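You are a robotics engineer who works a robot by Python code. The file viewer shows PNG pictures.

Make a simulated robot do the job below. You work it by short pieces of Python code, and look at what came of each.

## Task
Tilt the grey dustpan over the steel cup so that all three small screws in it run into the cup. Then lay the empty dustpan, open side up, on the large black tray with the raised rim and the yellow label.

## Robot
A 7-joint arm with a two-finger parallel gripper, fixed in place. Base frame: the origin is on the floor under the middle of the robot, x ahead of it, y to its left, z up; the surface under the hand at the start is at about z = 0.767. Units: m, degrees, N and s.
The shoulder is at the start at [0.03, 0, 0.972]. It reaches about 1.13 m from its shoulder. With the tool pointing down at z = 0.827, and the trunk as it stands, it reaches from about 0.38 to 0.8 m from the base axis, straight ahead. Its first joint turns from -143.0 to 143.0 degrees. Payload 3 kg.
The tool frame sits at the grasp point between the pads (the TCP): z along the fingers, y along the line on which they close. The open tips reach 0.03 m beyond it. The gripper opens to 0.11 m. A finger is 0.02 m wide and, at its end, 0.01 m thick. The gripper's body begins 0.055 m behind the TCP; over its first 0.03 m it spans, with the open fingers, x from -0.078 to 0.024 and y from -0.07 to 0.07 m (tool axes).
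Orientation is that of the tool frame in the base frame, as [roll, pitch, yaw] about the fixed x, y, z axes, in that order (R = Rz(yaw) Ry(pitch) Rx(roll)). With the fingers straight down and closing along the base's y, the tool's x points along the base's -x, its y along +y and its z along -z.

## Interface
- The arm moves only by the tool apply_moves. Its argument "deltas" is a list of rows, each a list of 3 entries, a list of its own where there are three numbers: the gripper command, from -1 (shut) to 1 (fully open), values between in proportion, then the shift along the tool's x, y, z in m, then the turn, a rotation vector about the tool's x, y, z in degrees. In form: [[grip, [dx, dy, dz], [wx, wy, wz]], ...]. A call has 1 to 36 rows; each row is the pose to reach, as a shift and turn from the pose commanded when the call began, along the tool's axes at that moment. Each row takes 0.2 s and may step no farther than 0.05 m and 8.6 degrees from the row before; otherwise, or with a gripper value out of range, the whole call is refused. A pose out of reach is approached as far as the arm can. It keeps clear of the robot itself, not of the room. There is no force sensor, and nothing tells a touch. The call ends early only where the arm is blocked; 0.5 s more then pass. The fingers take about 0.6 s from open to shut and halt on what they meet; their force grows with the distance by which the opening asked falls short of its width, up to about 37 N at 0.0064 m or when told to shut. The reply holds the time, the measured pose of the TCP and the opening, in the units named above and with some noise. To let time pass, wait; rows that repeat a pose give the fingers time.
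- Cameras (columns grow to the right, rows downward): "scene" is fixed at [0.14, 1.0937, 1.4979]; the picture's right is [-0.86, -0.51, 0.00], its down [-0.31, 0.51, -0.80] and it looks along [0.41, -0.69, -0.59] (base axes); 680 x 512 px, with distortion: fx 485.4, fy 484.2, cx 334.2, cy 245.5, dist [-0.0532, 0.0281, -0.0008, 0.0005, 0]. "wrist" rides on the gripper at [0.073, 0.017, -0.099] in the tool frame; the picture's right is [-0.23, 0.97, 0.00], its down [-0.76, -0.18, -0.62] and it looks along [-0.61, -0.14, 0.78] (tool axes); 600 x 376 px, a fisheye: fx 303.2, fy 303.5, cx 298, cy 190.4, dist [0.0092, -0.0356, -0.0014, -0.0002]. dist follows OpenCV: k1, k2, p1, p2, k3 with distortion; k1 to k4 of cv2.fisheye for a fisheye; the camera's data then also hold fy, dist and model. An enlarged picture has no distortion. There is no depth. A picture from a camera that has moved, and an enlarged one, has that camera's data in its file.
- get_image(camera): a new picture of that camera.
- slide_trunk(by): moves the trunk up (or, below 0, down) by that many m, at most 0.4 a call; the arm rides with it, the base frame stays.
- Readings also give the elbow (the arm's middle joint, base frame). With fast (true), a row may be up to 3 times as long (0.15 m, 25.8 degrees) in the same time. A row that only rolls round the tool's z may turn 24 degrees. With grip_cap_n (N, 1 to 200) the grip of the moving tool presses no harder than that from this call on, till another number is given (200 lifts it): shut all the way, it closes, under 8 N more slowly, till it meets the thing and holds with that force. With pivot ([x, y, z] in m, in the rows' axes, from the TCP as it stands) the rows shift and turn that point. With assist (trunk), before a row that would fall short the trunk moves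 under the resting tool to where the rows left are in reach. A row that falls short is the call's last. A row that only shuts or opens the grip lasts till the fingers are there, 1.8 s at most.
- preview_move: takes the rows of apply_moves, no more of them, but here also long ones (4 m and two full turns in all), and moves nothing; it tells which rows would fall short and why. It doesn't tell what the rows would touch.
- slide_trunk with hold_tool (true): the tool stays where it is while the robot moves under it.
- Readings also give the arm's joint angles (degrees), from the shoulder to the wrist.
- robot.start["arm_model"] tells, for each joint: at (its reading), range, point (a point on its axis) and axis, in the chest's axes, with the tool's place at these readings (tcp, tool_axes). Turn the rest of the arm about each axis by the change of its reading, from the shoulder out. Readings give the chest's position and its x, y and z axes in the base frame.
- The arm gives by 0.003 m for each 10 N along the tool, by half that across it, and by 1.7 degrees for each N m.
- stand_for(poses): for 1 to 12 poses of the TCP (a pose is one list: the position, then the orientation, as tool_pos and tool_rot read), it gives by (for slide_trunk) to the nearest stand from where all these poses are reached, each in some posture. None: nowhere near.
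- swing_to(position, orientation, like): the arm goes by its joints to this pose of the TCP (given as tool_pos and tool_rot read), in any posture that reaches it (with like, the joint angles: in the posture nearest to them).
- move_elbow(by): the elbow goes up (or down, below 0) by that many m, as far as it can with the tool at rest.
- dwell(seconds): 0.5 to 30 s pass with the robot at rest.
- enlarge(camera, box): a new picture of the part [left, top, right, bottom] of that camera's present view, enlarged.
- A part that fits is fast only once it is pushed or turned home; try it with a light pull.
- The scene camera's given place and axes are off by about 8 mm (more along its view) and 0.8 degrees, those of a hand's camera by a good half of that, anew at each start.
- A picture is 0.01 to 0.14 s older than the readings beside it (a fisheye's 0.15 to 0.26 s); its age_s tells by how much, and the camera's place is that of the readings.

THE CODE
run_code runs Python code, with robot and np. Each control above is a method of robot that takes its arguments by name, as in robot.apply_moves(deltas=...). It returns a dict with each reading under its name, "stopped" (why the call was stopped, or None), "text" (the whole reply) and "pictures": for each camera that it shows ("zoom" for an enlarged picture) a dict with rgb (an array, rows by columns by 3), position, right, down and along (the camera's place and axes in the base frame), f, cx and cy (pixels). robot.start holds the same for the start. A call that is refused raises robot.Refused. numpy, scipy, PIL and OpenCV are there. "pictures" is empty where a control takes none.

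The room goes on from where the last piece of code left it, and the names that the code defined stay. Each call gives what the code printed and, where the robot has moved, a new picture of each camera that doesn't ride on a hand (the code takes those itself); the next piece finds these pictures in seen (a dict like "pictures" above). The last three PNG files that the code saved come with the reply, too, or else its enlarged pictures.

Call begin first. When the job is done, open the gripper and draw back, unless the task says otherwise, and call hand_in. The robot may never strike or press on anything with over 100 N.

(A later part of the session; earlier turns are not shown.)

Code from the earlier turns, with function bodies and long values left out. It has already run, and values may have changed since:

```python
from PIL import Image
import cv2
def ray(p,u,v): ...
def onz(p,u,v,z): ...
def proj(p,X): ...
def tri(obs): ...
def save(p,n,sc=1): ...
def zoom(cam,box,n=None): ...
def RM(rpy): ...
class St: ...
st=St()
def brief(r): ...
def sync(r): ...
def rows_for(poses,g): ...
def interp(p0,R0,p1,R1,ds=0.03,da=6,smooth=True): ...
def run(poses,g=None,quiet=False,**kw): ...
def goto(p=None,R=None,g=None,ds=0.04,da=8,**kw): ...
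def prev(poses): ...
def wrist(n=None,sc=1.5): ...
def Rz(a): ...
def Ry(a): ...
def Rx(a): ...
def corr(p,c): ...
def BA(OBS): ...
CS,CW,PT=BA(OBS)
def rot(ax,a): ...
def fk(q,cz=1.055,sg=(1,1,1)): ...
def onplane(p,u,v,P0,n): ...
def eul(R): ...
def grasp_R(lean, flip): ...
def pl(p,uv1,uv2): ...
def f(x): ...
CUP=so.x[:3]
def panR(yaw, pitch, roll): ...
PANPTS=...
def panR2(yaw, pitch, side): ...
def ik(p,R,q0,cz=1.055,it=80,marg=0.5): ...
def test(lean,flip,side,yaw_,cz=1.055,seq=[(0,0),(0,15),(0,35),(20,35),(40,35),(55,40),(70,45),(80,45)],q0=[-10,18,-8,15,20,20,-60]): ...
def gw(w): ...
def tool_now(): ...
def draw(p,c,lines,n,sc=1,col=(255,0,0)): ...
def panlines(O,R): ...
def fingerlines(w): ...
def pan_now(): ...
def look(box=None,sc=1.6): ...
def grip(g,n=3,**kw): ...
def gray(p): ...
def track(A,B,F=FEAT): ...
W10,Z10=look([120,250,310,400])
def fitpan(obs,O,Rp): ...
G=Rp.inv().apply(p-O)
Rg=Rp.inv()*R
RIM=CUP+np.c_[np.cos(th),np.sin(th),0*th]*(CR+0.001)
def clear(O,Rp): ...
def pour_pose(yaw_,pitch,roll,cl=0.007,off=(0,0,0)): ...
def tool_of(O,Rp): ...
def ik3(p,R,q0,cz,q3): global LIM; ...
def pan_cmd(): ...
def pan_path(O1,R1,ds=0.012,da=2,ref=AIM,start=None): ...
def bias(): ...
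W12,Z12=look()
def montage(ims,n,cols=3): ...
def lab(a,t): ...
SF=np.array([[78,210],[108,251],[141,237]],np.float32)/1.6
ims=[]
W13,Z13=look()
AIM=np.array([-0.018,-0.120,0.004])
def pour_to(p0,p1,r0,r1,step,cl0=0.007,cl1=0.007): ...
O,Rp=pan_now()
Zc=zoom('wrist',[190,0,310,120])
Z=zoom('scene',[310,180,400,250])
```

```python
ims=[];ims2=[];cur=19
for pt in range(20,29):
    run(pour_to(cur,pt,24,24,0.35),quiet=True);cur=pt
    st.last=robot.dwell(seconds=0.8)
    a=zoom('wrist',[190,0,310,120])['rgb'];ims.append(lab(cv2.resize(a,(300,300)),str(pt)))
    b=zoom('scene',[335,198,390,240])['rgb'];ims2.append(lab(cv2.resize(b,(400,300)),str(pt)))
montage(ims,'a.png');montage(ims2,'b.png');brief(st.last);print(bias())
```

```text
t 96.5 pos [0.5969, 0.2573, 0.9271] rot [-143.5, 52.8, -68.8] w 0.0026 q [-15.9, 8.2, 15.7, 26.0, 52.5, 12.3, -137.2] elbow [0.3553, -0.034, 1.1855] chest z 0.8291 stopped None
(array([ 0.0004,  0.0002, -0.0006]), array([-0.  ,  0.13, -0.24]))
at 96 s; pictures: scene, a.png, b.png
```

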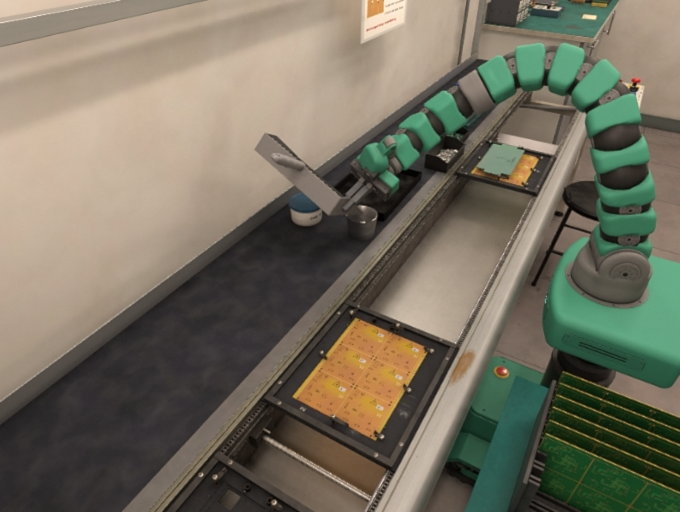

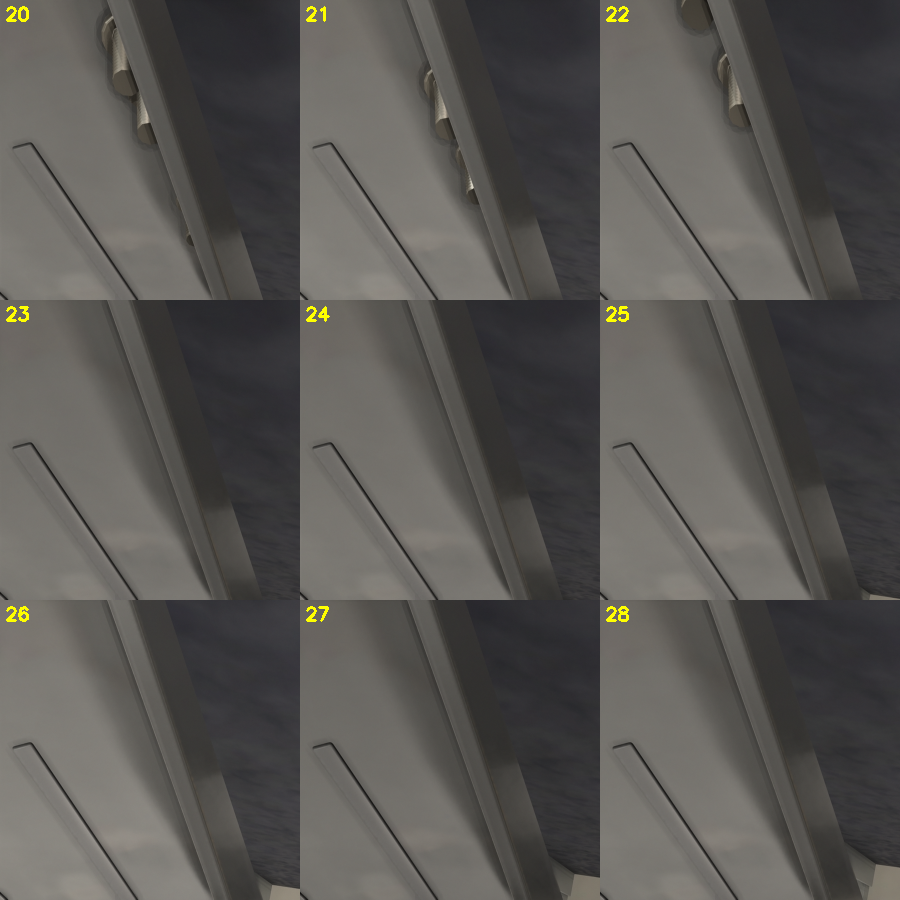

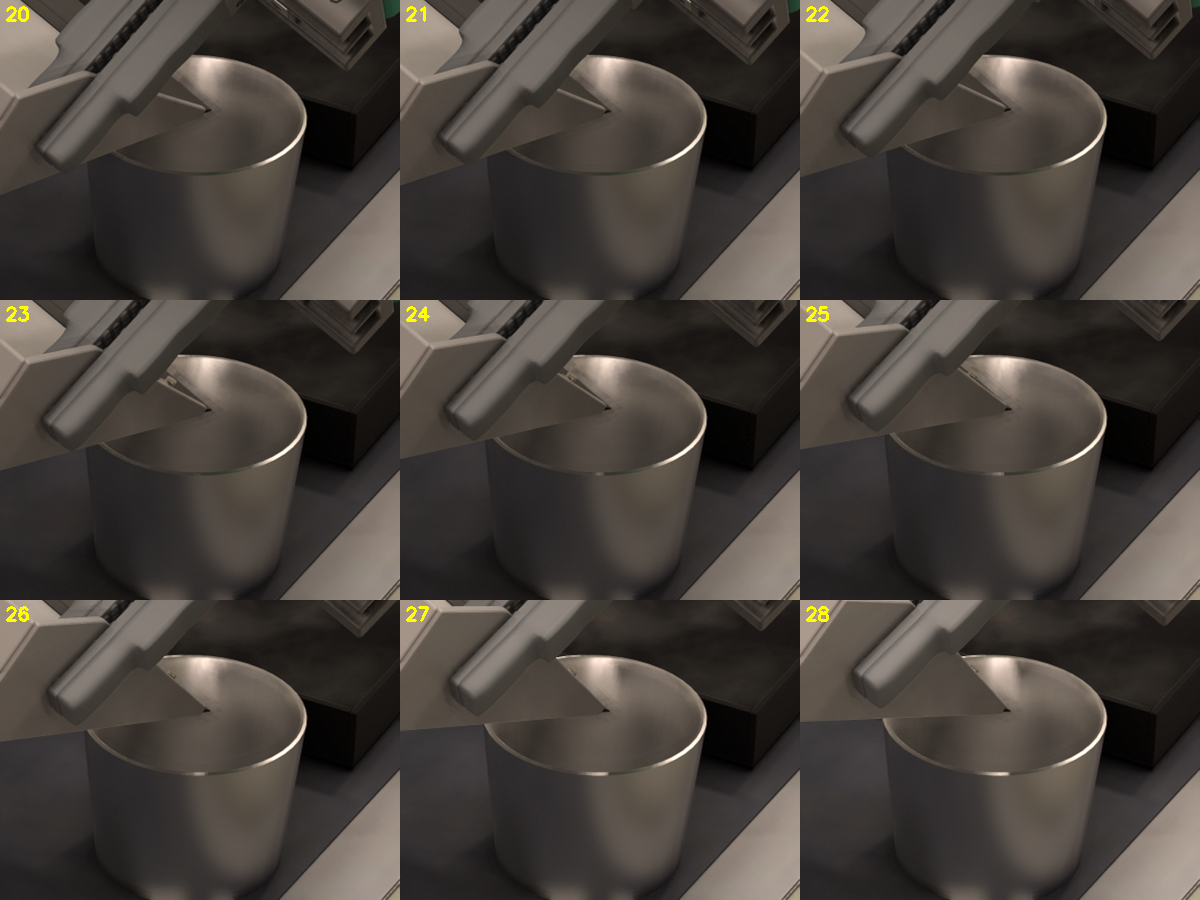

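```python
def pour_to2(p0,p1,roll,step,a0,a1):
    global AIM
    n=max(1,int(np.ceil(abs(p1-p0)/step)));out=[]
    for i in range(1,n+1):
        AIM=np.array([a0+(a1-a0)*i/n,-0.120,0.004]);out.append(tool_of(*pour_pose(-87,p0+(p1-p0)*i/n,roll)))
    return out
prev([tool_of(*pour_pose(-87,a,24)) for a in (35,45,55,65,75,82)])
ims2=[];ax=-0.018
for pt,a1 in [(31,-0.022),(34,-0.025),(37,-0.026),(40,-0.027),(43,-0.027),(46,-0.027),(49,-0.027),(52,-0.027),(55,-0.027)]:
    r=run(pour_to2(cur,pt,24,0.5,ax,a1),quiet=True);cur=pt;ax=a1
    st.last=robot.dwell(seconds=0.6)
    b=zoom('scene',[335,195,390,237])['rgb'];ims2.append(lab(cv2.resize((255*(b/255.)**0.7).astype(np.uint8),(400,300)),str(pt)))
    if r['stopped'] or np.linalg.norm(bias()[0])>0.004: print('halt');break
montage(ims2,'b.png');brief(st.last);print(bias());W=wrist('a.png');print(track(W10,W))
```

```text
every row is in reach
t 116.0 pos [0.5999, 0.198, 0.9737] rot [-107.4, 75.9, -35.5] w 0.0026 q [-11.1, 9.1, 27.5, 25.9, 52.4, 17.6, -144.6] elbow [0.3517, -0.1378, 1.1156] chest z 0.8268 stopped None
(array([ 0.0003, -0.0002, -0.0001]), array([-0.07,  0.1 , -0.27]))
[(0, 0, 0.8), (0, 0, 0.9), (0, 0, 0.9), (0, 0, 1.0), (0, 0, 0.9), (0, 0, 0.9), (-1, 0, 0.9), (-1, 0, 0.9)]
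at 116 s; pictures: scene, b.png, a.png
```

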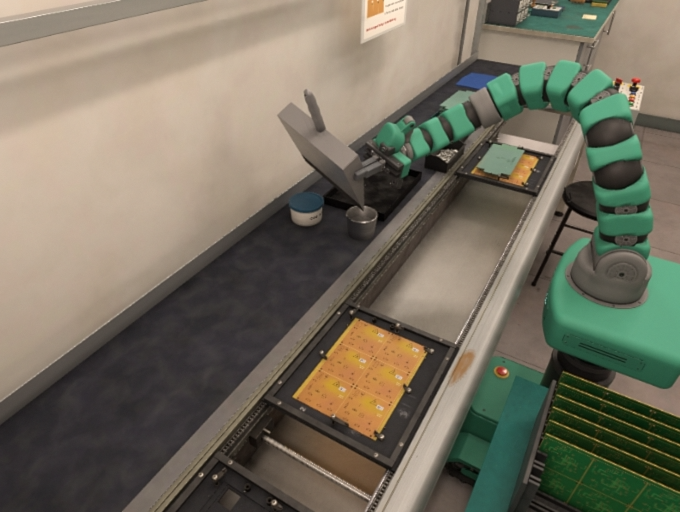

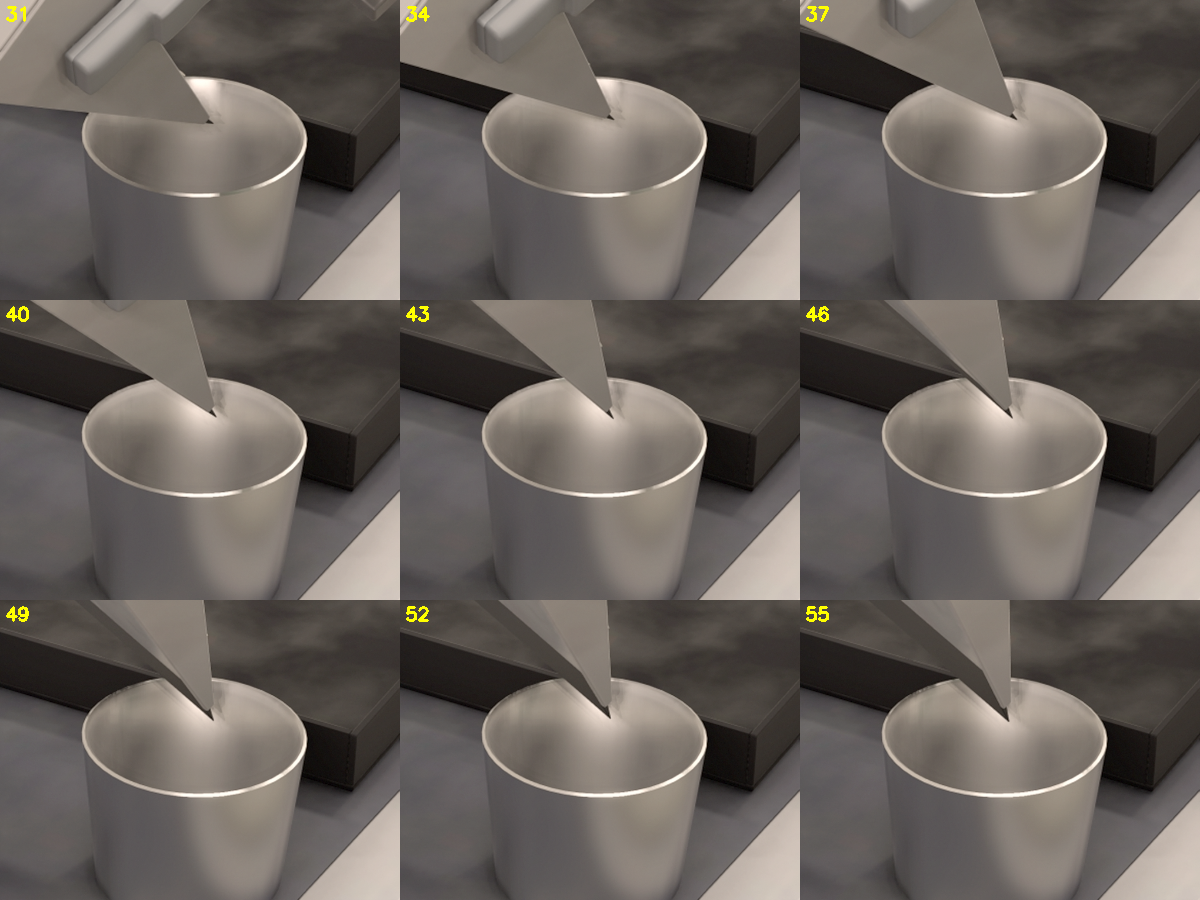

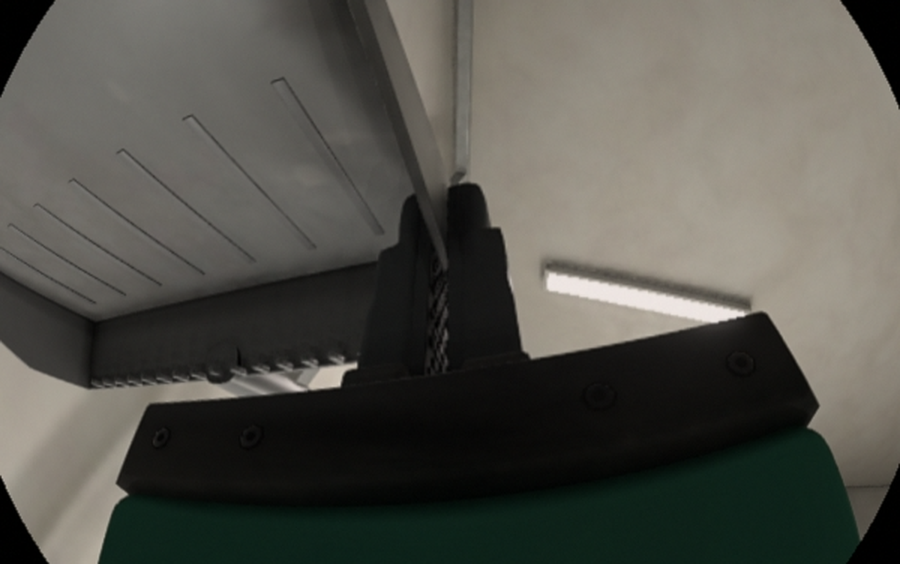

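```python
ims2=[]
for pt,a1 in [(58,-0.023),(61,-0.020),(64,-0.018),(67,-0.018),(70,-0.018),(73,-0.018),(76,-0.018),(78,-0.018),(80,-0.018)]:
    r=run(pour_to2(cur,pt,24,0.5,ax,a1),quiet=True);cur=pt;ax=a1
    st.last=robot.dwell(seconds=0.6)
    b=zoom('scene',[335,190,390,232])['rgb'];ims2.append(lab(cv2.resize((255*(b/255.)**0.7).astype(np.uint8),(400,300)),str(pt)))
    if r['stopped'] or np.linalg.norm(bias()[0])>0.004: print('halt');break
st.last=robot.dwell(seconds=2)
montage(ims2,'b.png');brief(st.last);print(bias());W=wrist();print(track(W10,W))
O,Rp=pan_now();print('tip-cup',O+Rp.apply([0,-0.118,0])-CUP)
zoom('scene',[300,120,450,250],'a.png')
```

```text
t 136.5 pos [0.6019, 0.1438, 0.9884] rot [-11.4, 70.7, 58.1] w 0.0026 q [-11.2, 12.4, 36.6, 25.0, 53.0, 24.2, -148.0] elbow [0.3517, -0.1788, 1.0377] chest z 0.8472 stopped None
(array([-0.0006,  0.0001,  0.0001]), array([-0.17,  0.29, -0.18]))
[(0, 0, 0.9), (0, 0, 0.9), (-33, 20, 0.9), (0, 0, 0.9), (0, 1, 0.7), (0, 0, 0.8), (0, 1, 0.9), (-1, 0, 0.9)]
tip-cup [ 0.0022 -0.0005  0.0047]
at 136 s; pictures: scene, b.png, a.png
```

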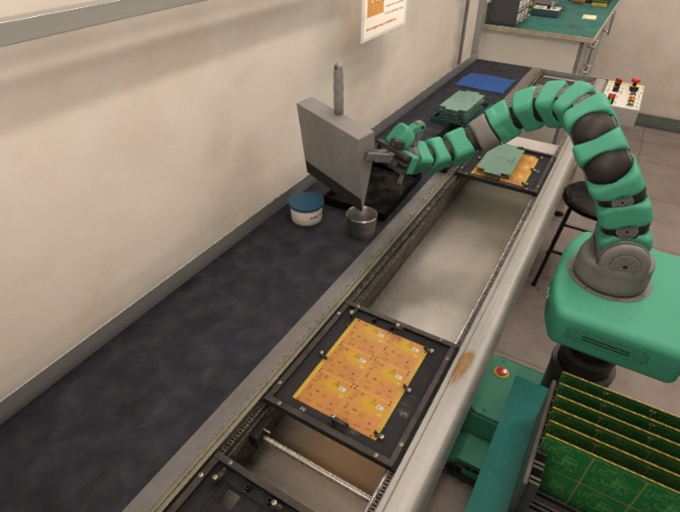

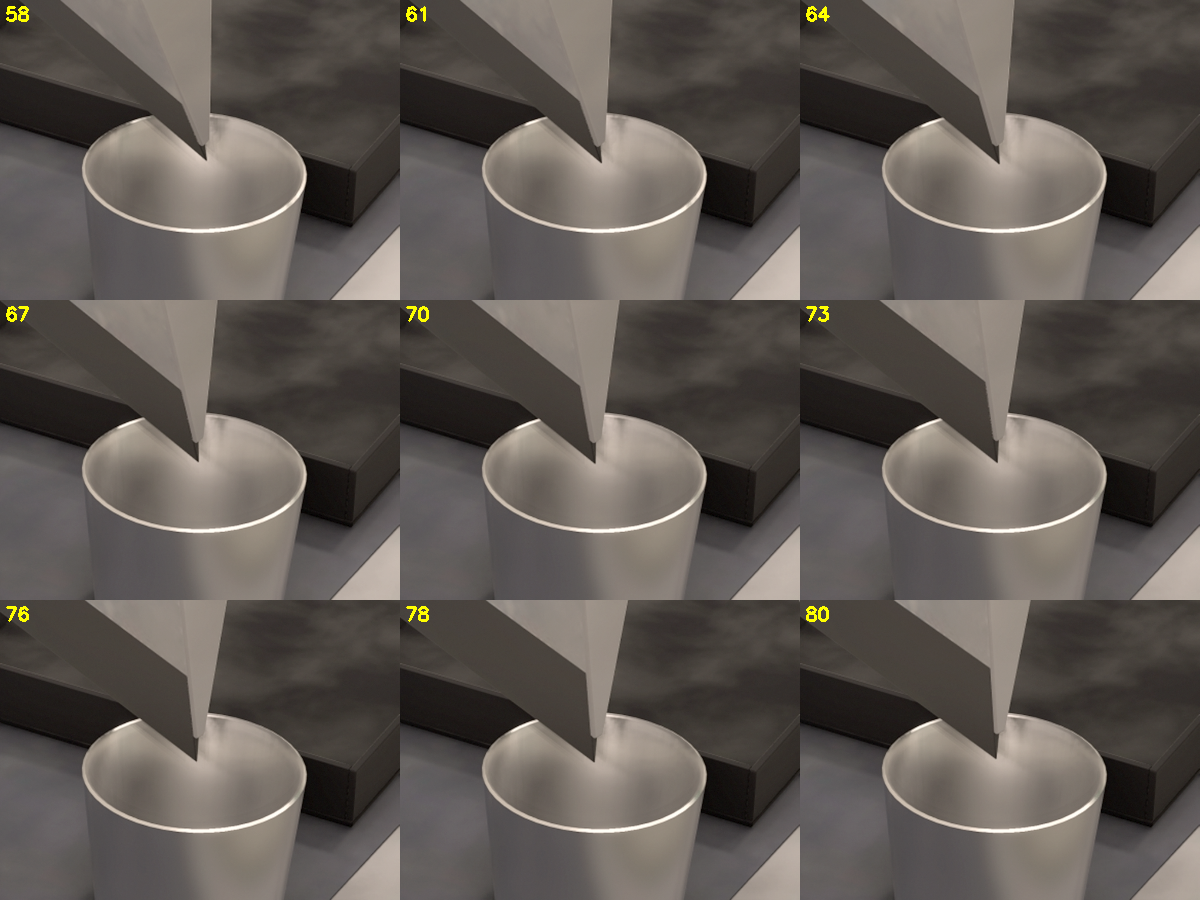

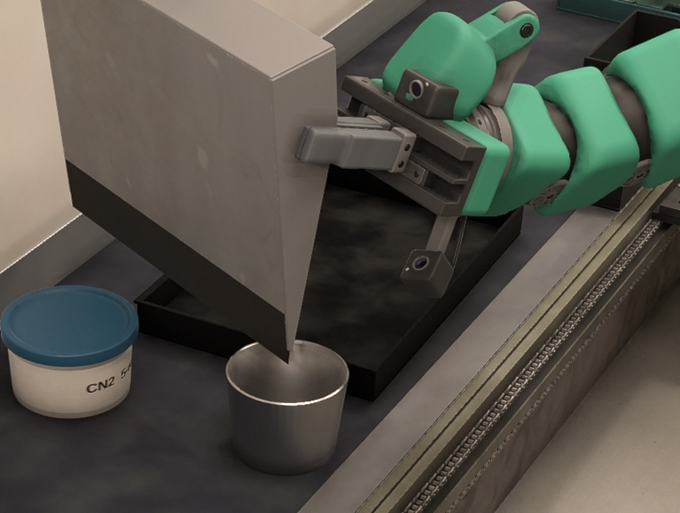

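```python
AIM=np.array([-0.018,-0.120,0.004])
r=run(pour_to(80,10,24,22,1.8,0.007,0.02))
r=run(pan_path(*pour_pose(-87,-3,10,cl=0.035,off=(-0.02,0,0)),ds=0.006,da=1.5))
r=run(pan_path([0.712,0.30,0.87],panR(-87,-8,12)))
W14,Z14=look();print(bias())
p=zoom('scene',[285,150,430,255]);Image.fromarray((255*(p['rgb']/255.)**0.7).astype(np.uint8)).save('c.png')
```

```text
t 145.1 pos [0.5963, 0.2804, 0.9033] rot [-152.7, 36.2, -74.7] w 0.0026 q [-14.8, 8.9, 2.4, 25.0, 54.8, 12.3, -125.2] elbow [0.3528, 0.0645, 1.2228] chest z 0.8424 stopped None
t 148.9 pos [0.5828, 0.292, 0.9016] rot [-168.8, 24.8, -82.2] w 0.0026 q [-5.4, 9.8, -11.9, 20.1, 50.1, 19.8, -98.2] elbow [0.3474, 0.139, 1.2236] chest z 0.8424 stopped None
t 153.2 pos [0.5769, 0.4462, 0.8637] rot [-167.1, 20.0, -81.2] w 0.0026 q [-8.2, 13.8, -20.1, 13.9, 45.3, 19.4, -72.4] elbow [0.3471, 0.2432, 1.169] chest z 0.8424 stopped None
pan [0.7111 0.2989 0.8683] [-87.2452  -7.705   12.0263]
(array([-0.0002, -0.0005, -0.0009]), array([ 0.3 , -0.01, -0.24]))
at 154 s; pictures: scene, a.png, b.png, c.png
```

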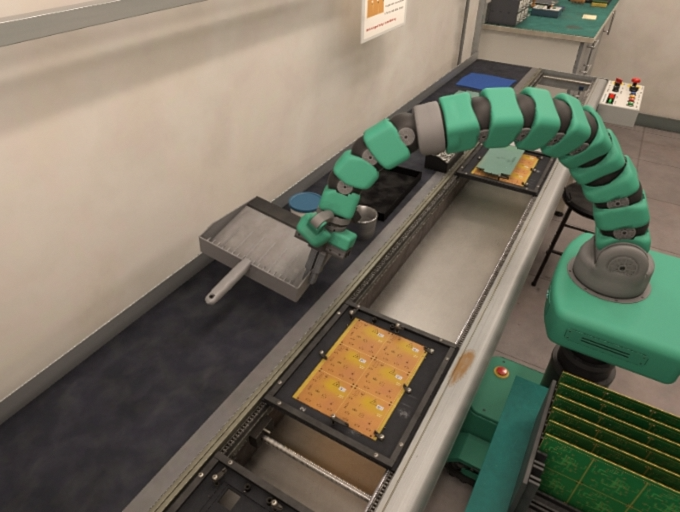

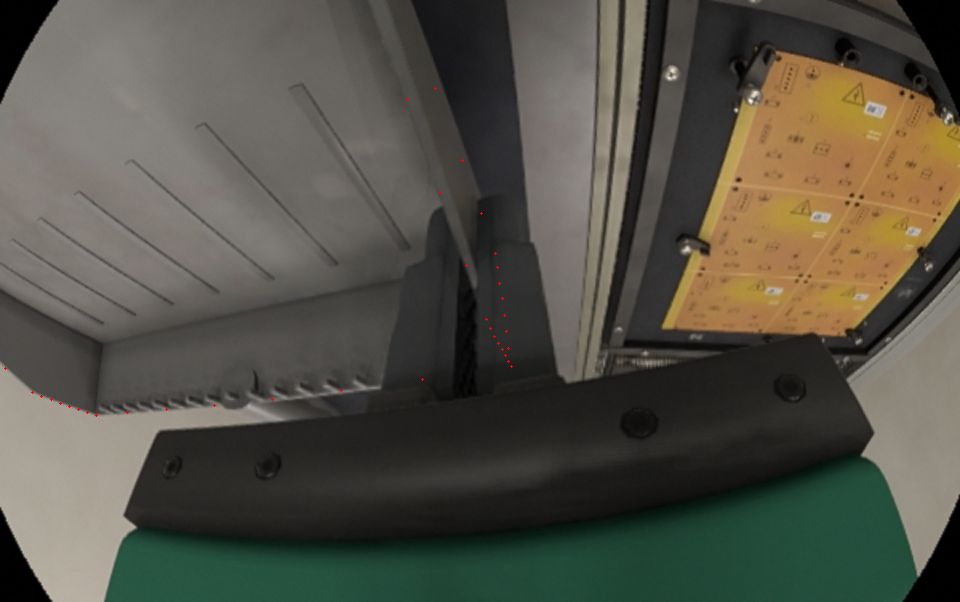

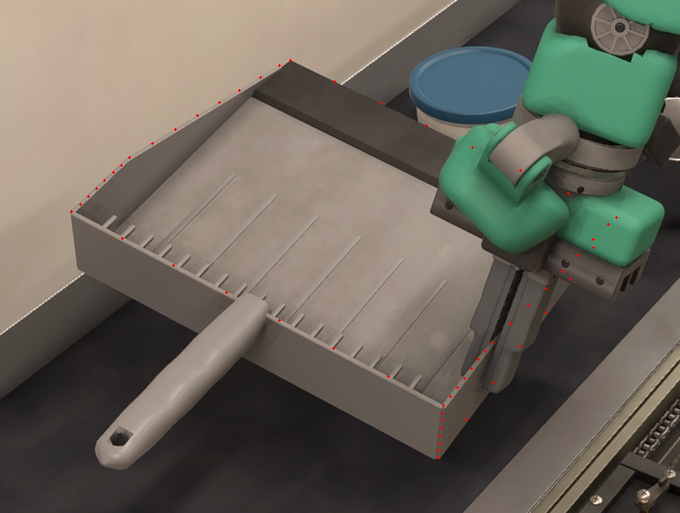

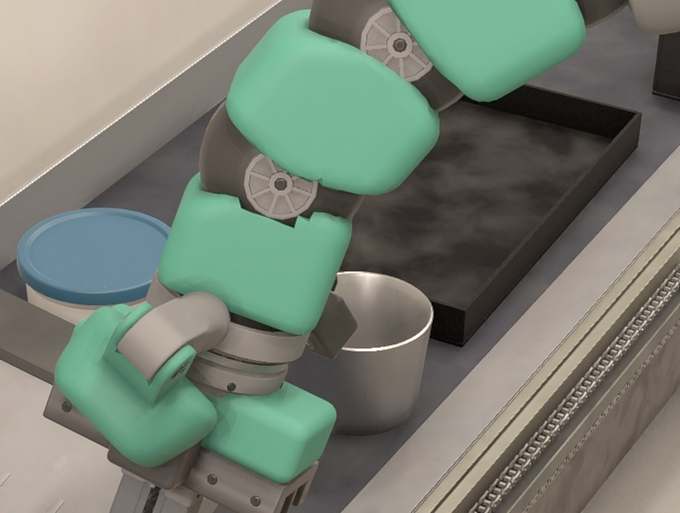

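```python
CAMP=G+Rg.apply([0.073,0.017,-0.099])
Rv=panR(-87,-28,-10);Ov=np.array([0.575,0.125,1.09])-Rv.apply(CAMP)
P=Ov+Rv.apply(PANPTS);print(P.min(0),P.max(0))
P1=pan_path([0.70,0.25,0.98],panR(-87,-12,3),ds=0.02,da=3);P2=pan_path(Ov,Rv,ds=0.02,da=3,start=(np.array([0.70,0.25,0.98]),panR(-87,-12,3)))
allp=np.array([ (p-(R*Rg.inv()).apply(G))+(R*Rg.inv()).apply(PANPTS) for p,R in P1+P2]);print(allp.reshape(-1,3).min(0),allp.reshape(-1,3).max(0))
r=prev((P1+P2)[::2])
if 'every row is in reach' in r['text']:
    run(P1+P2);st.last=robot.dwell(seconds=0.6);W15=wrist('a.png');print(track(W10,W15))
    u,v=proj(corr(W15,CW),CUP-[0,0,0.03])[0];print(u,v)
    v=max(v,55);Zcup=zoom('wrist',[int(u-55),int(v-55),int(u+55),int(v+55)],'b.png')
```

```text
[0.5702 0.0358 0.8871] [0.8191 0.3675 1.0246]
[0.5654 0.0358 0.818 ] [0.8299 0.6426 1.0246]
every row is in reach
t 159.6 pos [0.5794, 0.1981, 0.9885] rot [171.4, -0.2, -91.9] w 0.0026 q [5.7, 13.8, -14.0, 7.1, 24.6, 37.9, -67.4] elbow [0.39, 0.1139, 1.2381] chest z 0.8424 stopped None
[(0, 0, 0.8), (0, 0, 0.8), (0, 0, 0.9), (0, 0, 0.9), (0, 0, 0.7), (0, 0, 0.9), (0, 0, 0.9), (-1, -1, 0.9)]
217.0007524545111 40.382249377161116
at 160 s; pictures: scene, a.png, b.png
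```

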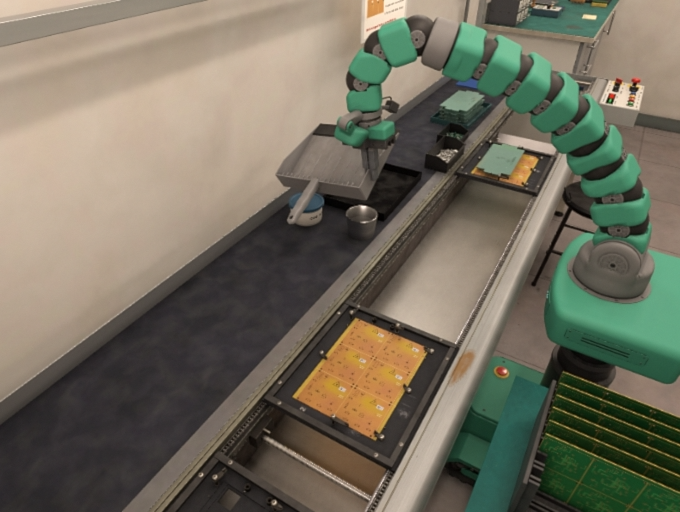

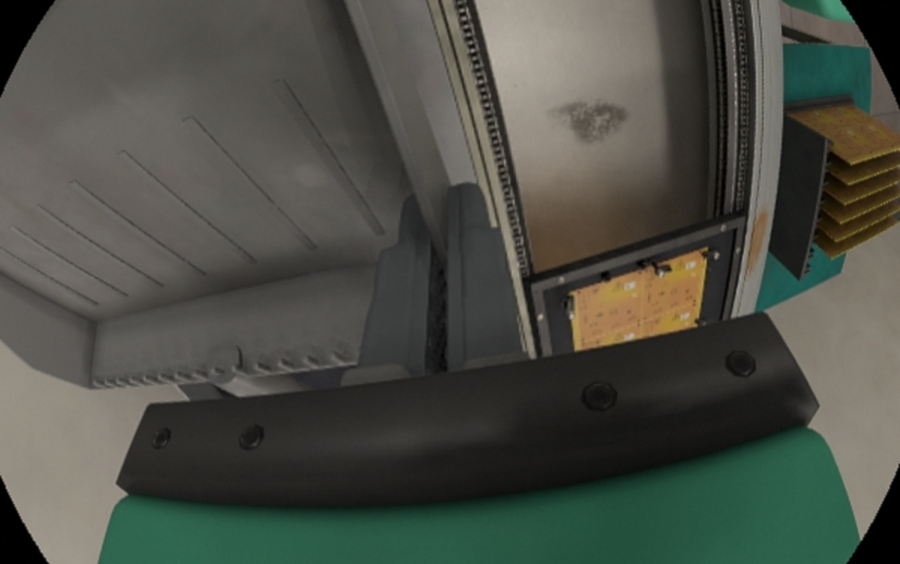

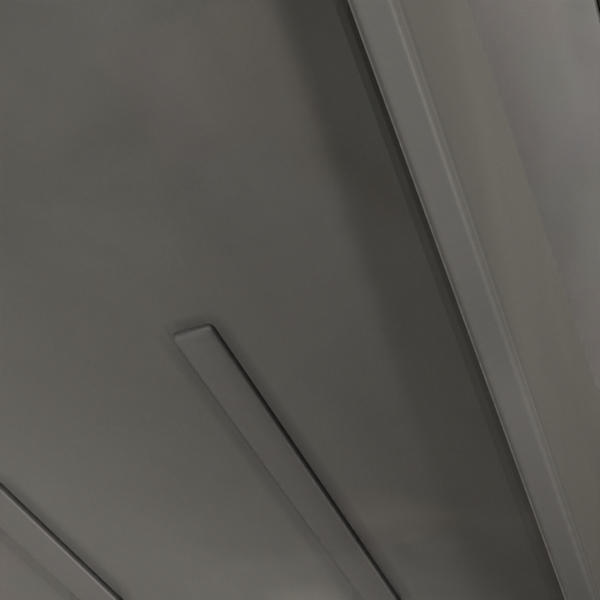

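```python
Rv=panR(-90,-28,20);Ov=np.array([0.558,0.12,1.065])-Rv.apply(CAMP)
def extent(P):
    a=np.array([(p-(R*Rg.inv()).apply(G))+(R*Rg.inv()).apply(PANPTS) for p,R in P]).reshape(-1,3);print('pan extent',a.min(0),a.max(0));return a
P=pan_path(Ov,Rv,ds=0.015,da=2.5,ref=np.array([-0.1,0.1,0]));a=extent(P)
r=prev(P[::2])
if 'every row is in reach' in r['text'] and a[:,0].max()<0.845 and a[:,2].min()>0.85:
    run(P);st.last=robot.dwell(seconds=0.6);W15=wrist('a.png');print(track(W10,W15))
    u,v=proj(corr(W15,CW),CUP-[0,0,0.03])[0];print(u,v)
    v=max(v,55);Zcup=zoom('wrist',[int(u-55),int(v-55),int(u+55),int(v+55)],'b.png')
```

```text
pan extent [0.5703 0.0362 0.8879] [0.8342 0.3902 1.0844]
every row is in reach
t 164.0 pos [0.5911, 0.1986, 0.9742] rot [-162.3, -1.1, -80.9] w 0.0026 q [1.9, 6.7, -18.0, 18.0, 32.9, 22.3, -90.4] elbow [0.2932, 0.1572, 1.265] chest z 0.8472 stopped None
[(0, 0, 0.9), (0, 0, 0.9), (0, 0, 0.9), (0, -1, 0.6), (0, 0, 0.9), (0, 1, 0.8), (-1, 0, 0.8), (-1, 0, 0.9)]
327.02331705638926 11.526041841178255
at 165 s; pictures: scene, a.png, b.png
```

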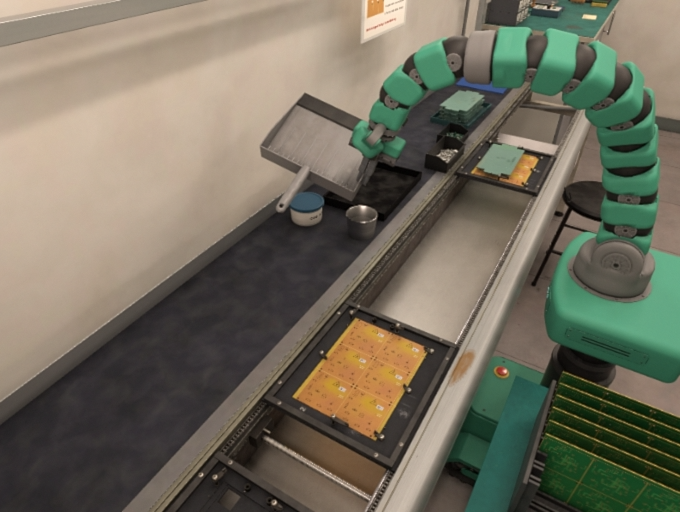

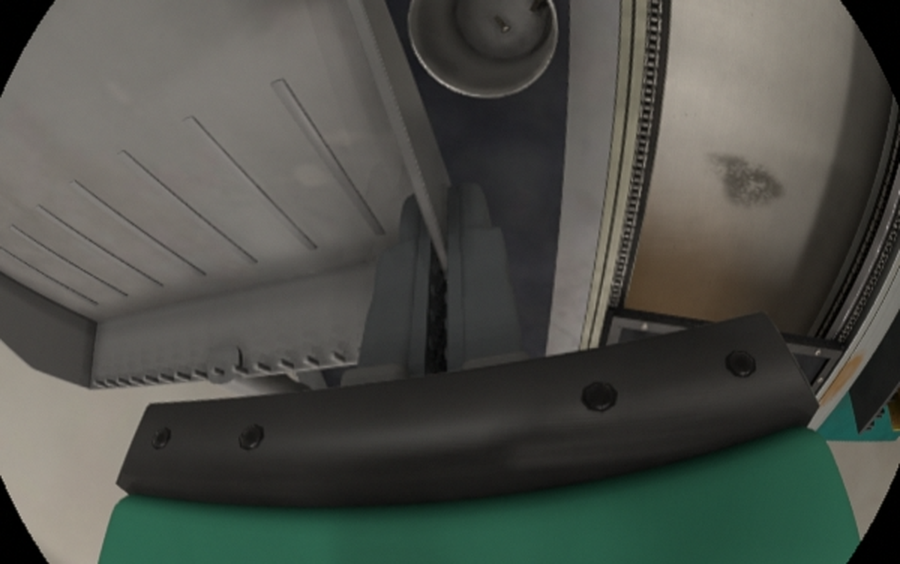

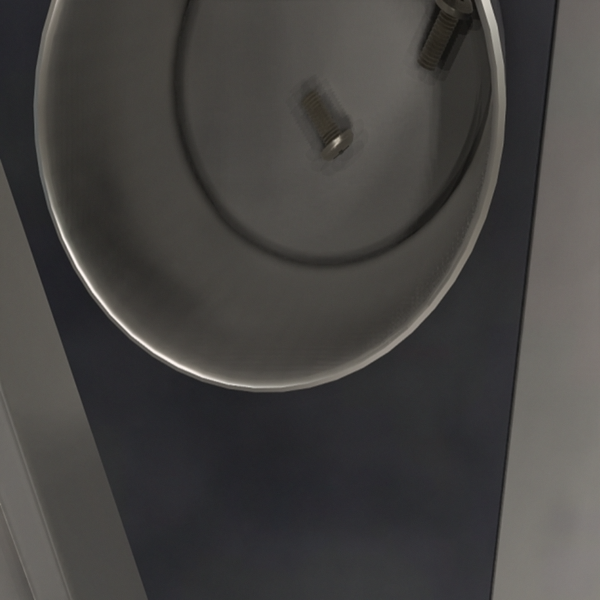

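```python
Rv=panR(-90,-37,20);Ov=np.array([0.563,0.115,1.10])-Rv.apply(CAMP)
P=pan_path(Ov,Rv,ds=0.01,da=2,ref=CAMP);a=extent(P)
r=prev(P)
if 'every row is in reach' in r['text'] and a[:,0].max()<0.845 and a[:,2].min()>0.85:
    run(P);st.last=robot.dwell(seconds=0.6);W15=wrist();print(track(W10,W15))
    u,v=proj(corr(W15,CW),CUP-[0,0,0.03])[0];print(u,v)
    v=max(v,50);Zcup=zoom('wrist',[int(u-50),int(v-50),int(u+50),int(v+50)]);Image.fromarray((255*(Zcup['rgb']/255.)**0.65).astype(np.uint8)).save('a.png')
    zoom('scene',[250,80,430,250],'b.png')
```

```text
pan extent [0.5903 0.0317 0.9119] [0.8392 0.3888 1.125 ]
every row is in reach
t 166.4 pos [0.5961, 0.1775, 0.9991] rot [-163.8, -10.0, -80.7] w 0.0026 q [6.6, 6.8, -20.7, 15.3, 27.7, 25.4, -87.6] elbow [0.2895, 0.1633, 1.26] chest z 0.8472 stopped None
[(0, 0, 0.7), (0, 0, 0.8), (0, 0, 0.9), (0, -1, 0.7), (0, 0, 0.8), (0, 1, 0.8), (-1, 0, 0.8), (-1, 0, 0.9)]
339.13851845505644 59.658814156502075
at 167 s; pictures: scene, a.png, b.png
```

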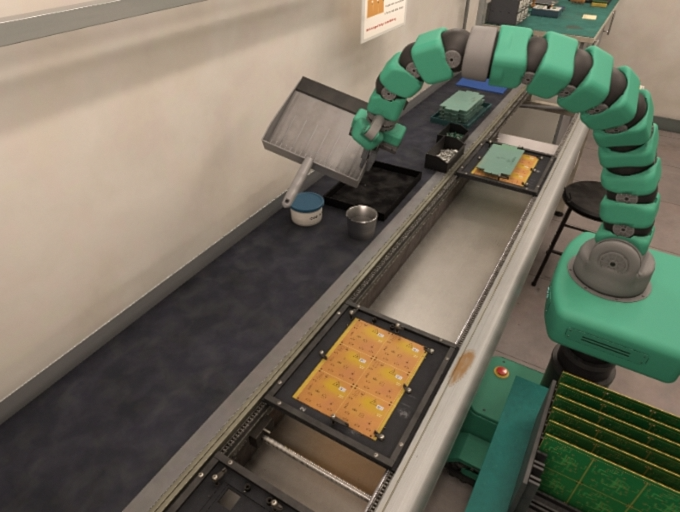

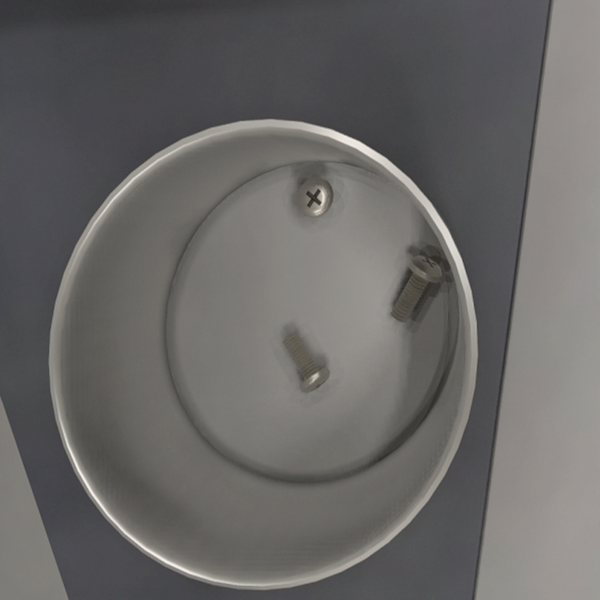

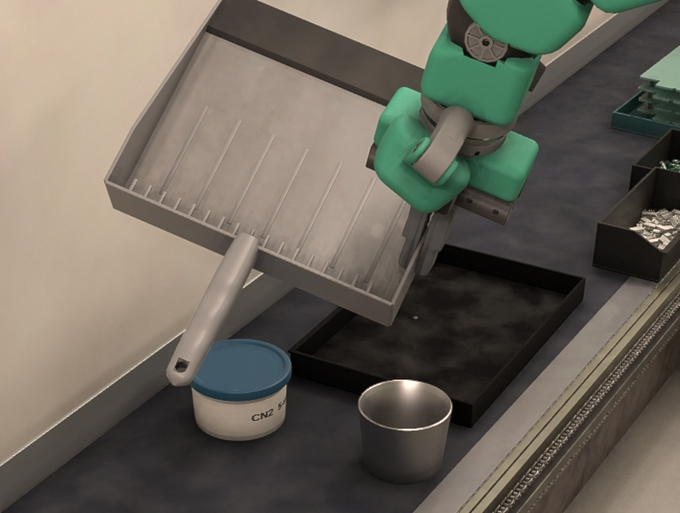

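```python
TC=np.array([PT[n] for n in ('tA','tB','tC','tD')]);tc=TC.mean(0);d=(TC[1]+TC[3]-TC[0]-TC[2]);ty=np.degrees(np.arctan2(d[1],d[0]));print(tc,ty)
Rt=panR(ty,0,0);Ot=tc+Rt.apply([0.122,0,0]);print(Ot)
mid=(Ot+[0,0.02,0.13],panR(ty,-3,3))
P=pan_path(*mid,ds=0.02,da=3,ref=np.array([-0.2,0,0]))+pan_path(Ot+[0,0,0.03],Rt,ds=0.015,da=2,start=mid)
a=extent(P);r=prev(P[::2]+[tool_of(Ot,Rt)])
if 'every row is in reach' in r['text'] and a[:,0].max()<0.845:
    run(P);W16,Z16=look([290,120,450,250]);print(bias(),track(W10,W16))
```

```text
[ 0.6888 -0.0577  0.7919] -88.13018731352567
[ 0.6928 -0.1796  0.7919]
pan extent [ 0.5624 -0.1835  0.8219] [0.8392 0.3608 1.1236]
every row is in reach
t 173.0 pos [0.5651, -0.0312, 0.8639] rot [-179.6, 28.1, -88.2] w 0.0026 q [14.5, 11.3, 2.5, 20.7, 23.5, 24.6, -117.5] elbow [0.3744, -0.1139, 1.2143] chest z 0.8468 stopped None
pan [ 0.6911 -0.1805  0.8222] [-88.2956  -0.2364   0.1699]
(array([-0.0014, -0.0004, -0.0006]), array([-0.23, -0.18, -0.17])) [(0, 0, 1.0), (0, 0, 0.9), (0, 0, 1.0), (0, 0, 1.0), (0, 0, 0.9), (0, 0, 1.0), (-1, 0, 0.9), (-1, 0, 1.0)]
at 174 s; pictures: scene, a.png, b.png
```

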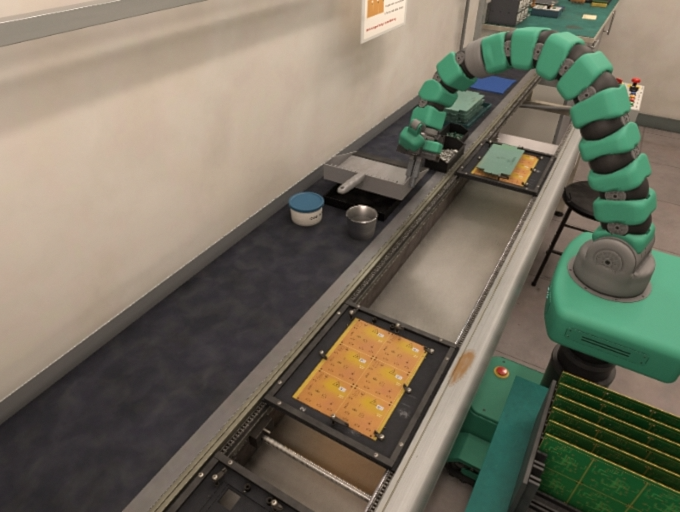

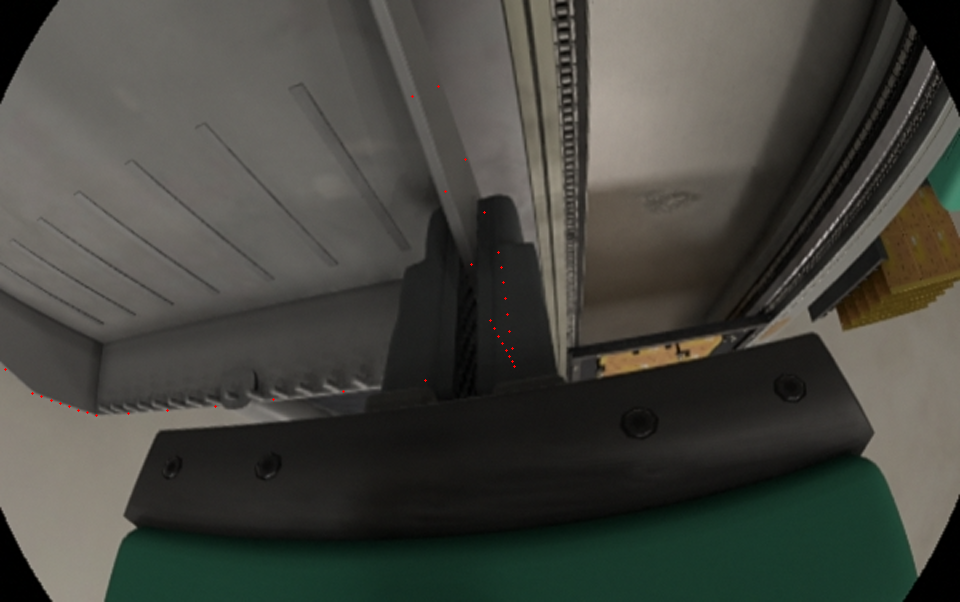

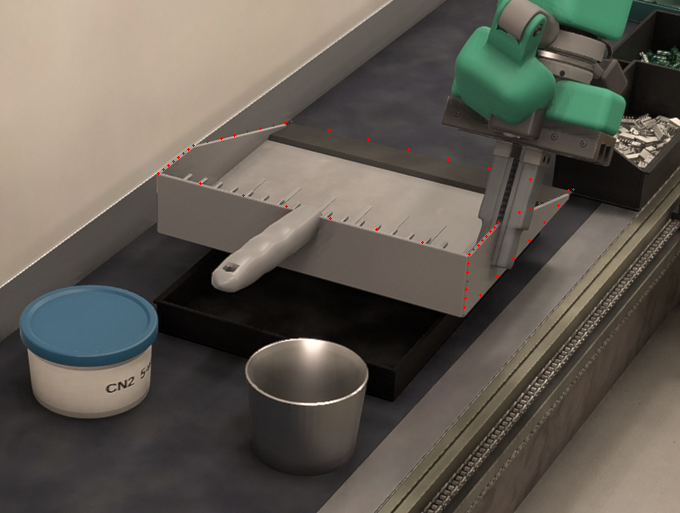

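```python
run(pan_path(Ot+[0.001,0,0.006],Rt,ds=0.005),quiet=True)
for dz in (0.004,0.002,0.001,0.0,-0.001,-0.002):
    run(pan_path(Ot+[0.001,0,dz],Rt,ds=0.002),quiet=True);st.last=robot.dwell(seconds=0.5)
    O,Rp=pan_now();e=Rp.as_euler('ZYX',degrees=True);print(dz,(O-Ot).round(4),e.round(2),bias()[0],track(W16,wrist())[:5])
    if e[2]>0.7: break
W17,Z17=look([310,130,440,230])
```

```text
0.004 [-0.0005 -0.0001  0.0039] [-88.3   -0.24   0.17] [-0.0012  0.0004 -0.0011] [(0, 0, 1.0), (0, 0, 1.0), (0, 0, 1.0), (0, 0, 1.0), (0, 0, 1.0)]
0.002 [-0.0011 -0.0016  0.0032] [-88.35  -0.24   0.08] [-0.0016 -0.001   0.0004] [(0, 0, 1.0), (0, 0, 1.0), (0, 0, 1.0), (0, 0, 1.0), (0, 0, 1.0)]
0.001 [-0.0007 -0.0017  0.003 ] [-88.3   -0.34   0.17] [-0.0014 -0.0011  0.0008] [(0, 0, 1.0), (0, 0, 1.0), (0, 0, 1.0), (0, 0, 1.0), (0, 0, 1.0)]
0.0 [-0.0009 -0.0021  0.0039] [-88.39  -0.24   0.35] [-0.0014 -0.0014  0.0026] [(0, 0, 1.0), (0, 0, 0.9), (0, 0, 0.9), (0, 0, 1.0), (0, 0, 1.0)]
-0.001 [-0.001  -0.0021  0.0041] [-88.39  -0.34   0.35] [-0.0015 -0.0013  0.0035] [(0, 0, 1.0), (0, 1, 0.9), (-1, 0, 1.0), (0, 0, 1.0), (0, 0, 0.9)]
-0.002 [-0.0008 -0.0019  0.0038] [-88.39  -0.14   0.52] [-0.0015 -0.0013  0.0044] [(0, 0, 0.9), (0, 1, 0.9), (-1, 0, 0.9), (0, 0, 1.0), (0, 0, 0.9)]
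pan [ 0.692  -0.1816  0.7957] [-88.3855  -0.1352   0.5223]
at 182 s; pictures: scene, a.png, b.png
```

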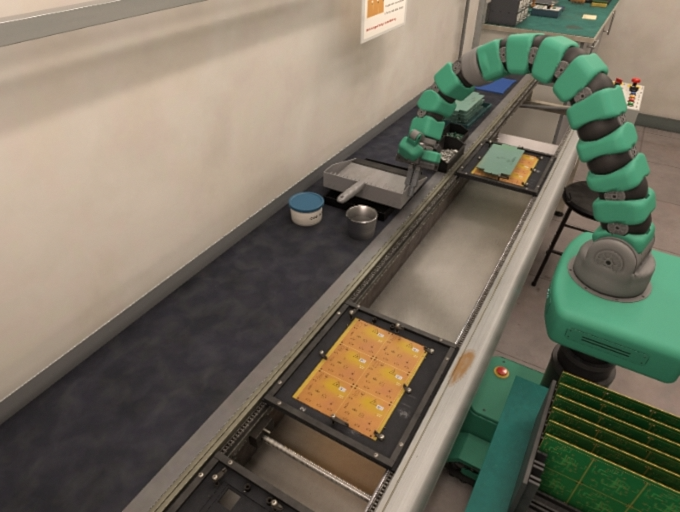

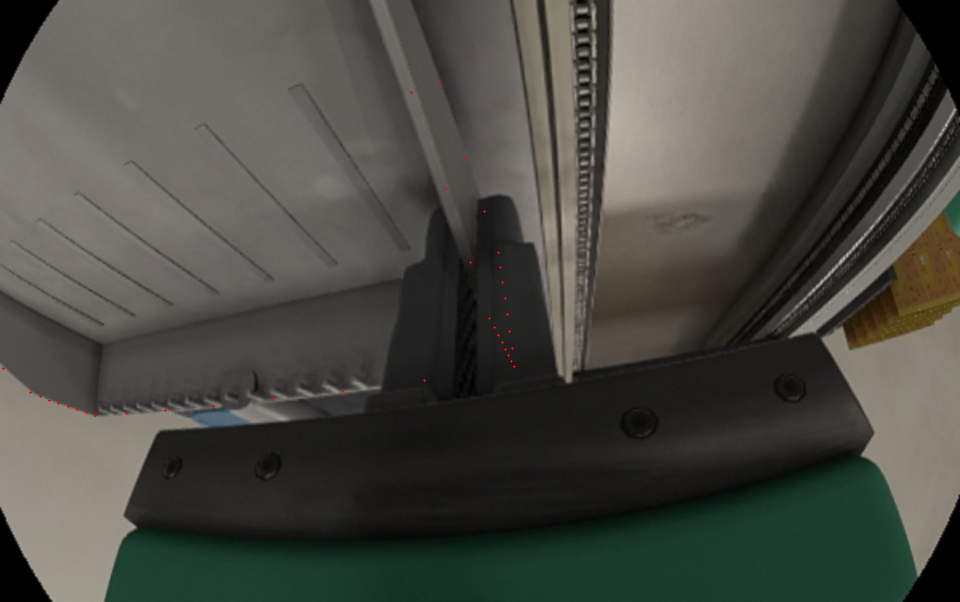

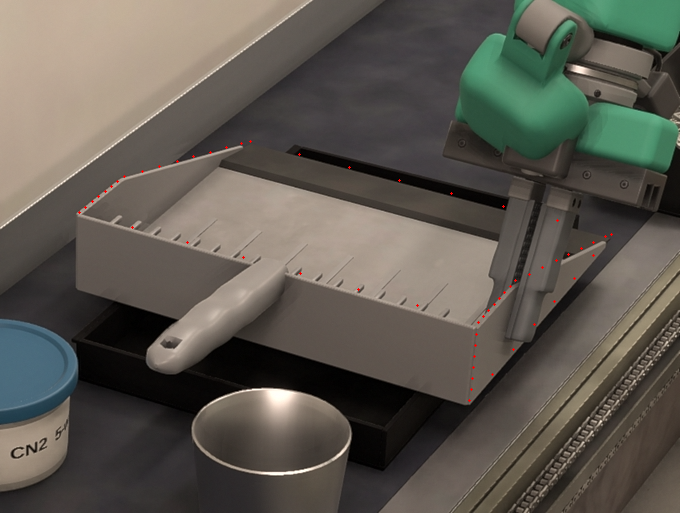

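```python
run(pan_path(Ot+[0.001,0,0.0015],Rt,ds=0.002),quiet=True);st.last=robot.dwell(seconds=0.5);print(bias())
grip(gw(0.024));st.last=robot.dwell(seconds=0.7)
wrist('c.png')
goto(st.p+[0,0,0.09],ds=0.012)
st.last=robot.dwell(seconds=0.5)
zoom('scene',[290,130,450,250],'b.png');wrist('a.png')
```

```text
(array([-0.0017, -0.0014,  0.0011]), array([-0.23, -0.18, -0.27]))
t 184.2 pos [0.5665, -0.0318, 0.8351] rot [-180.0, 28.2, -88.4] w 0.0241 q [13.8, 12.1, 3.2, 21.1, 23.0, 23.4, -118.7] elbow [0.384, -0.1181, 1.1948] chest z 0.8468 stopped None
t 187.7 pos [0.5665, -0.0305, 0.9261] rot [-180.0, 28.2, -88.4] w 0.0241 q [14.2, 10.4, 2.6, 18.7, 22.5, 27.9, -112.6] elbow [0.3572, -0.1065, 1.2445] chest z 0.8468 stopped None
at 188 s; pictures: scene, c.png, b.png, a.png
```

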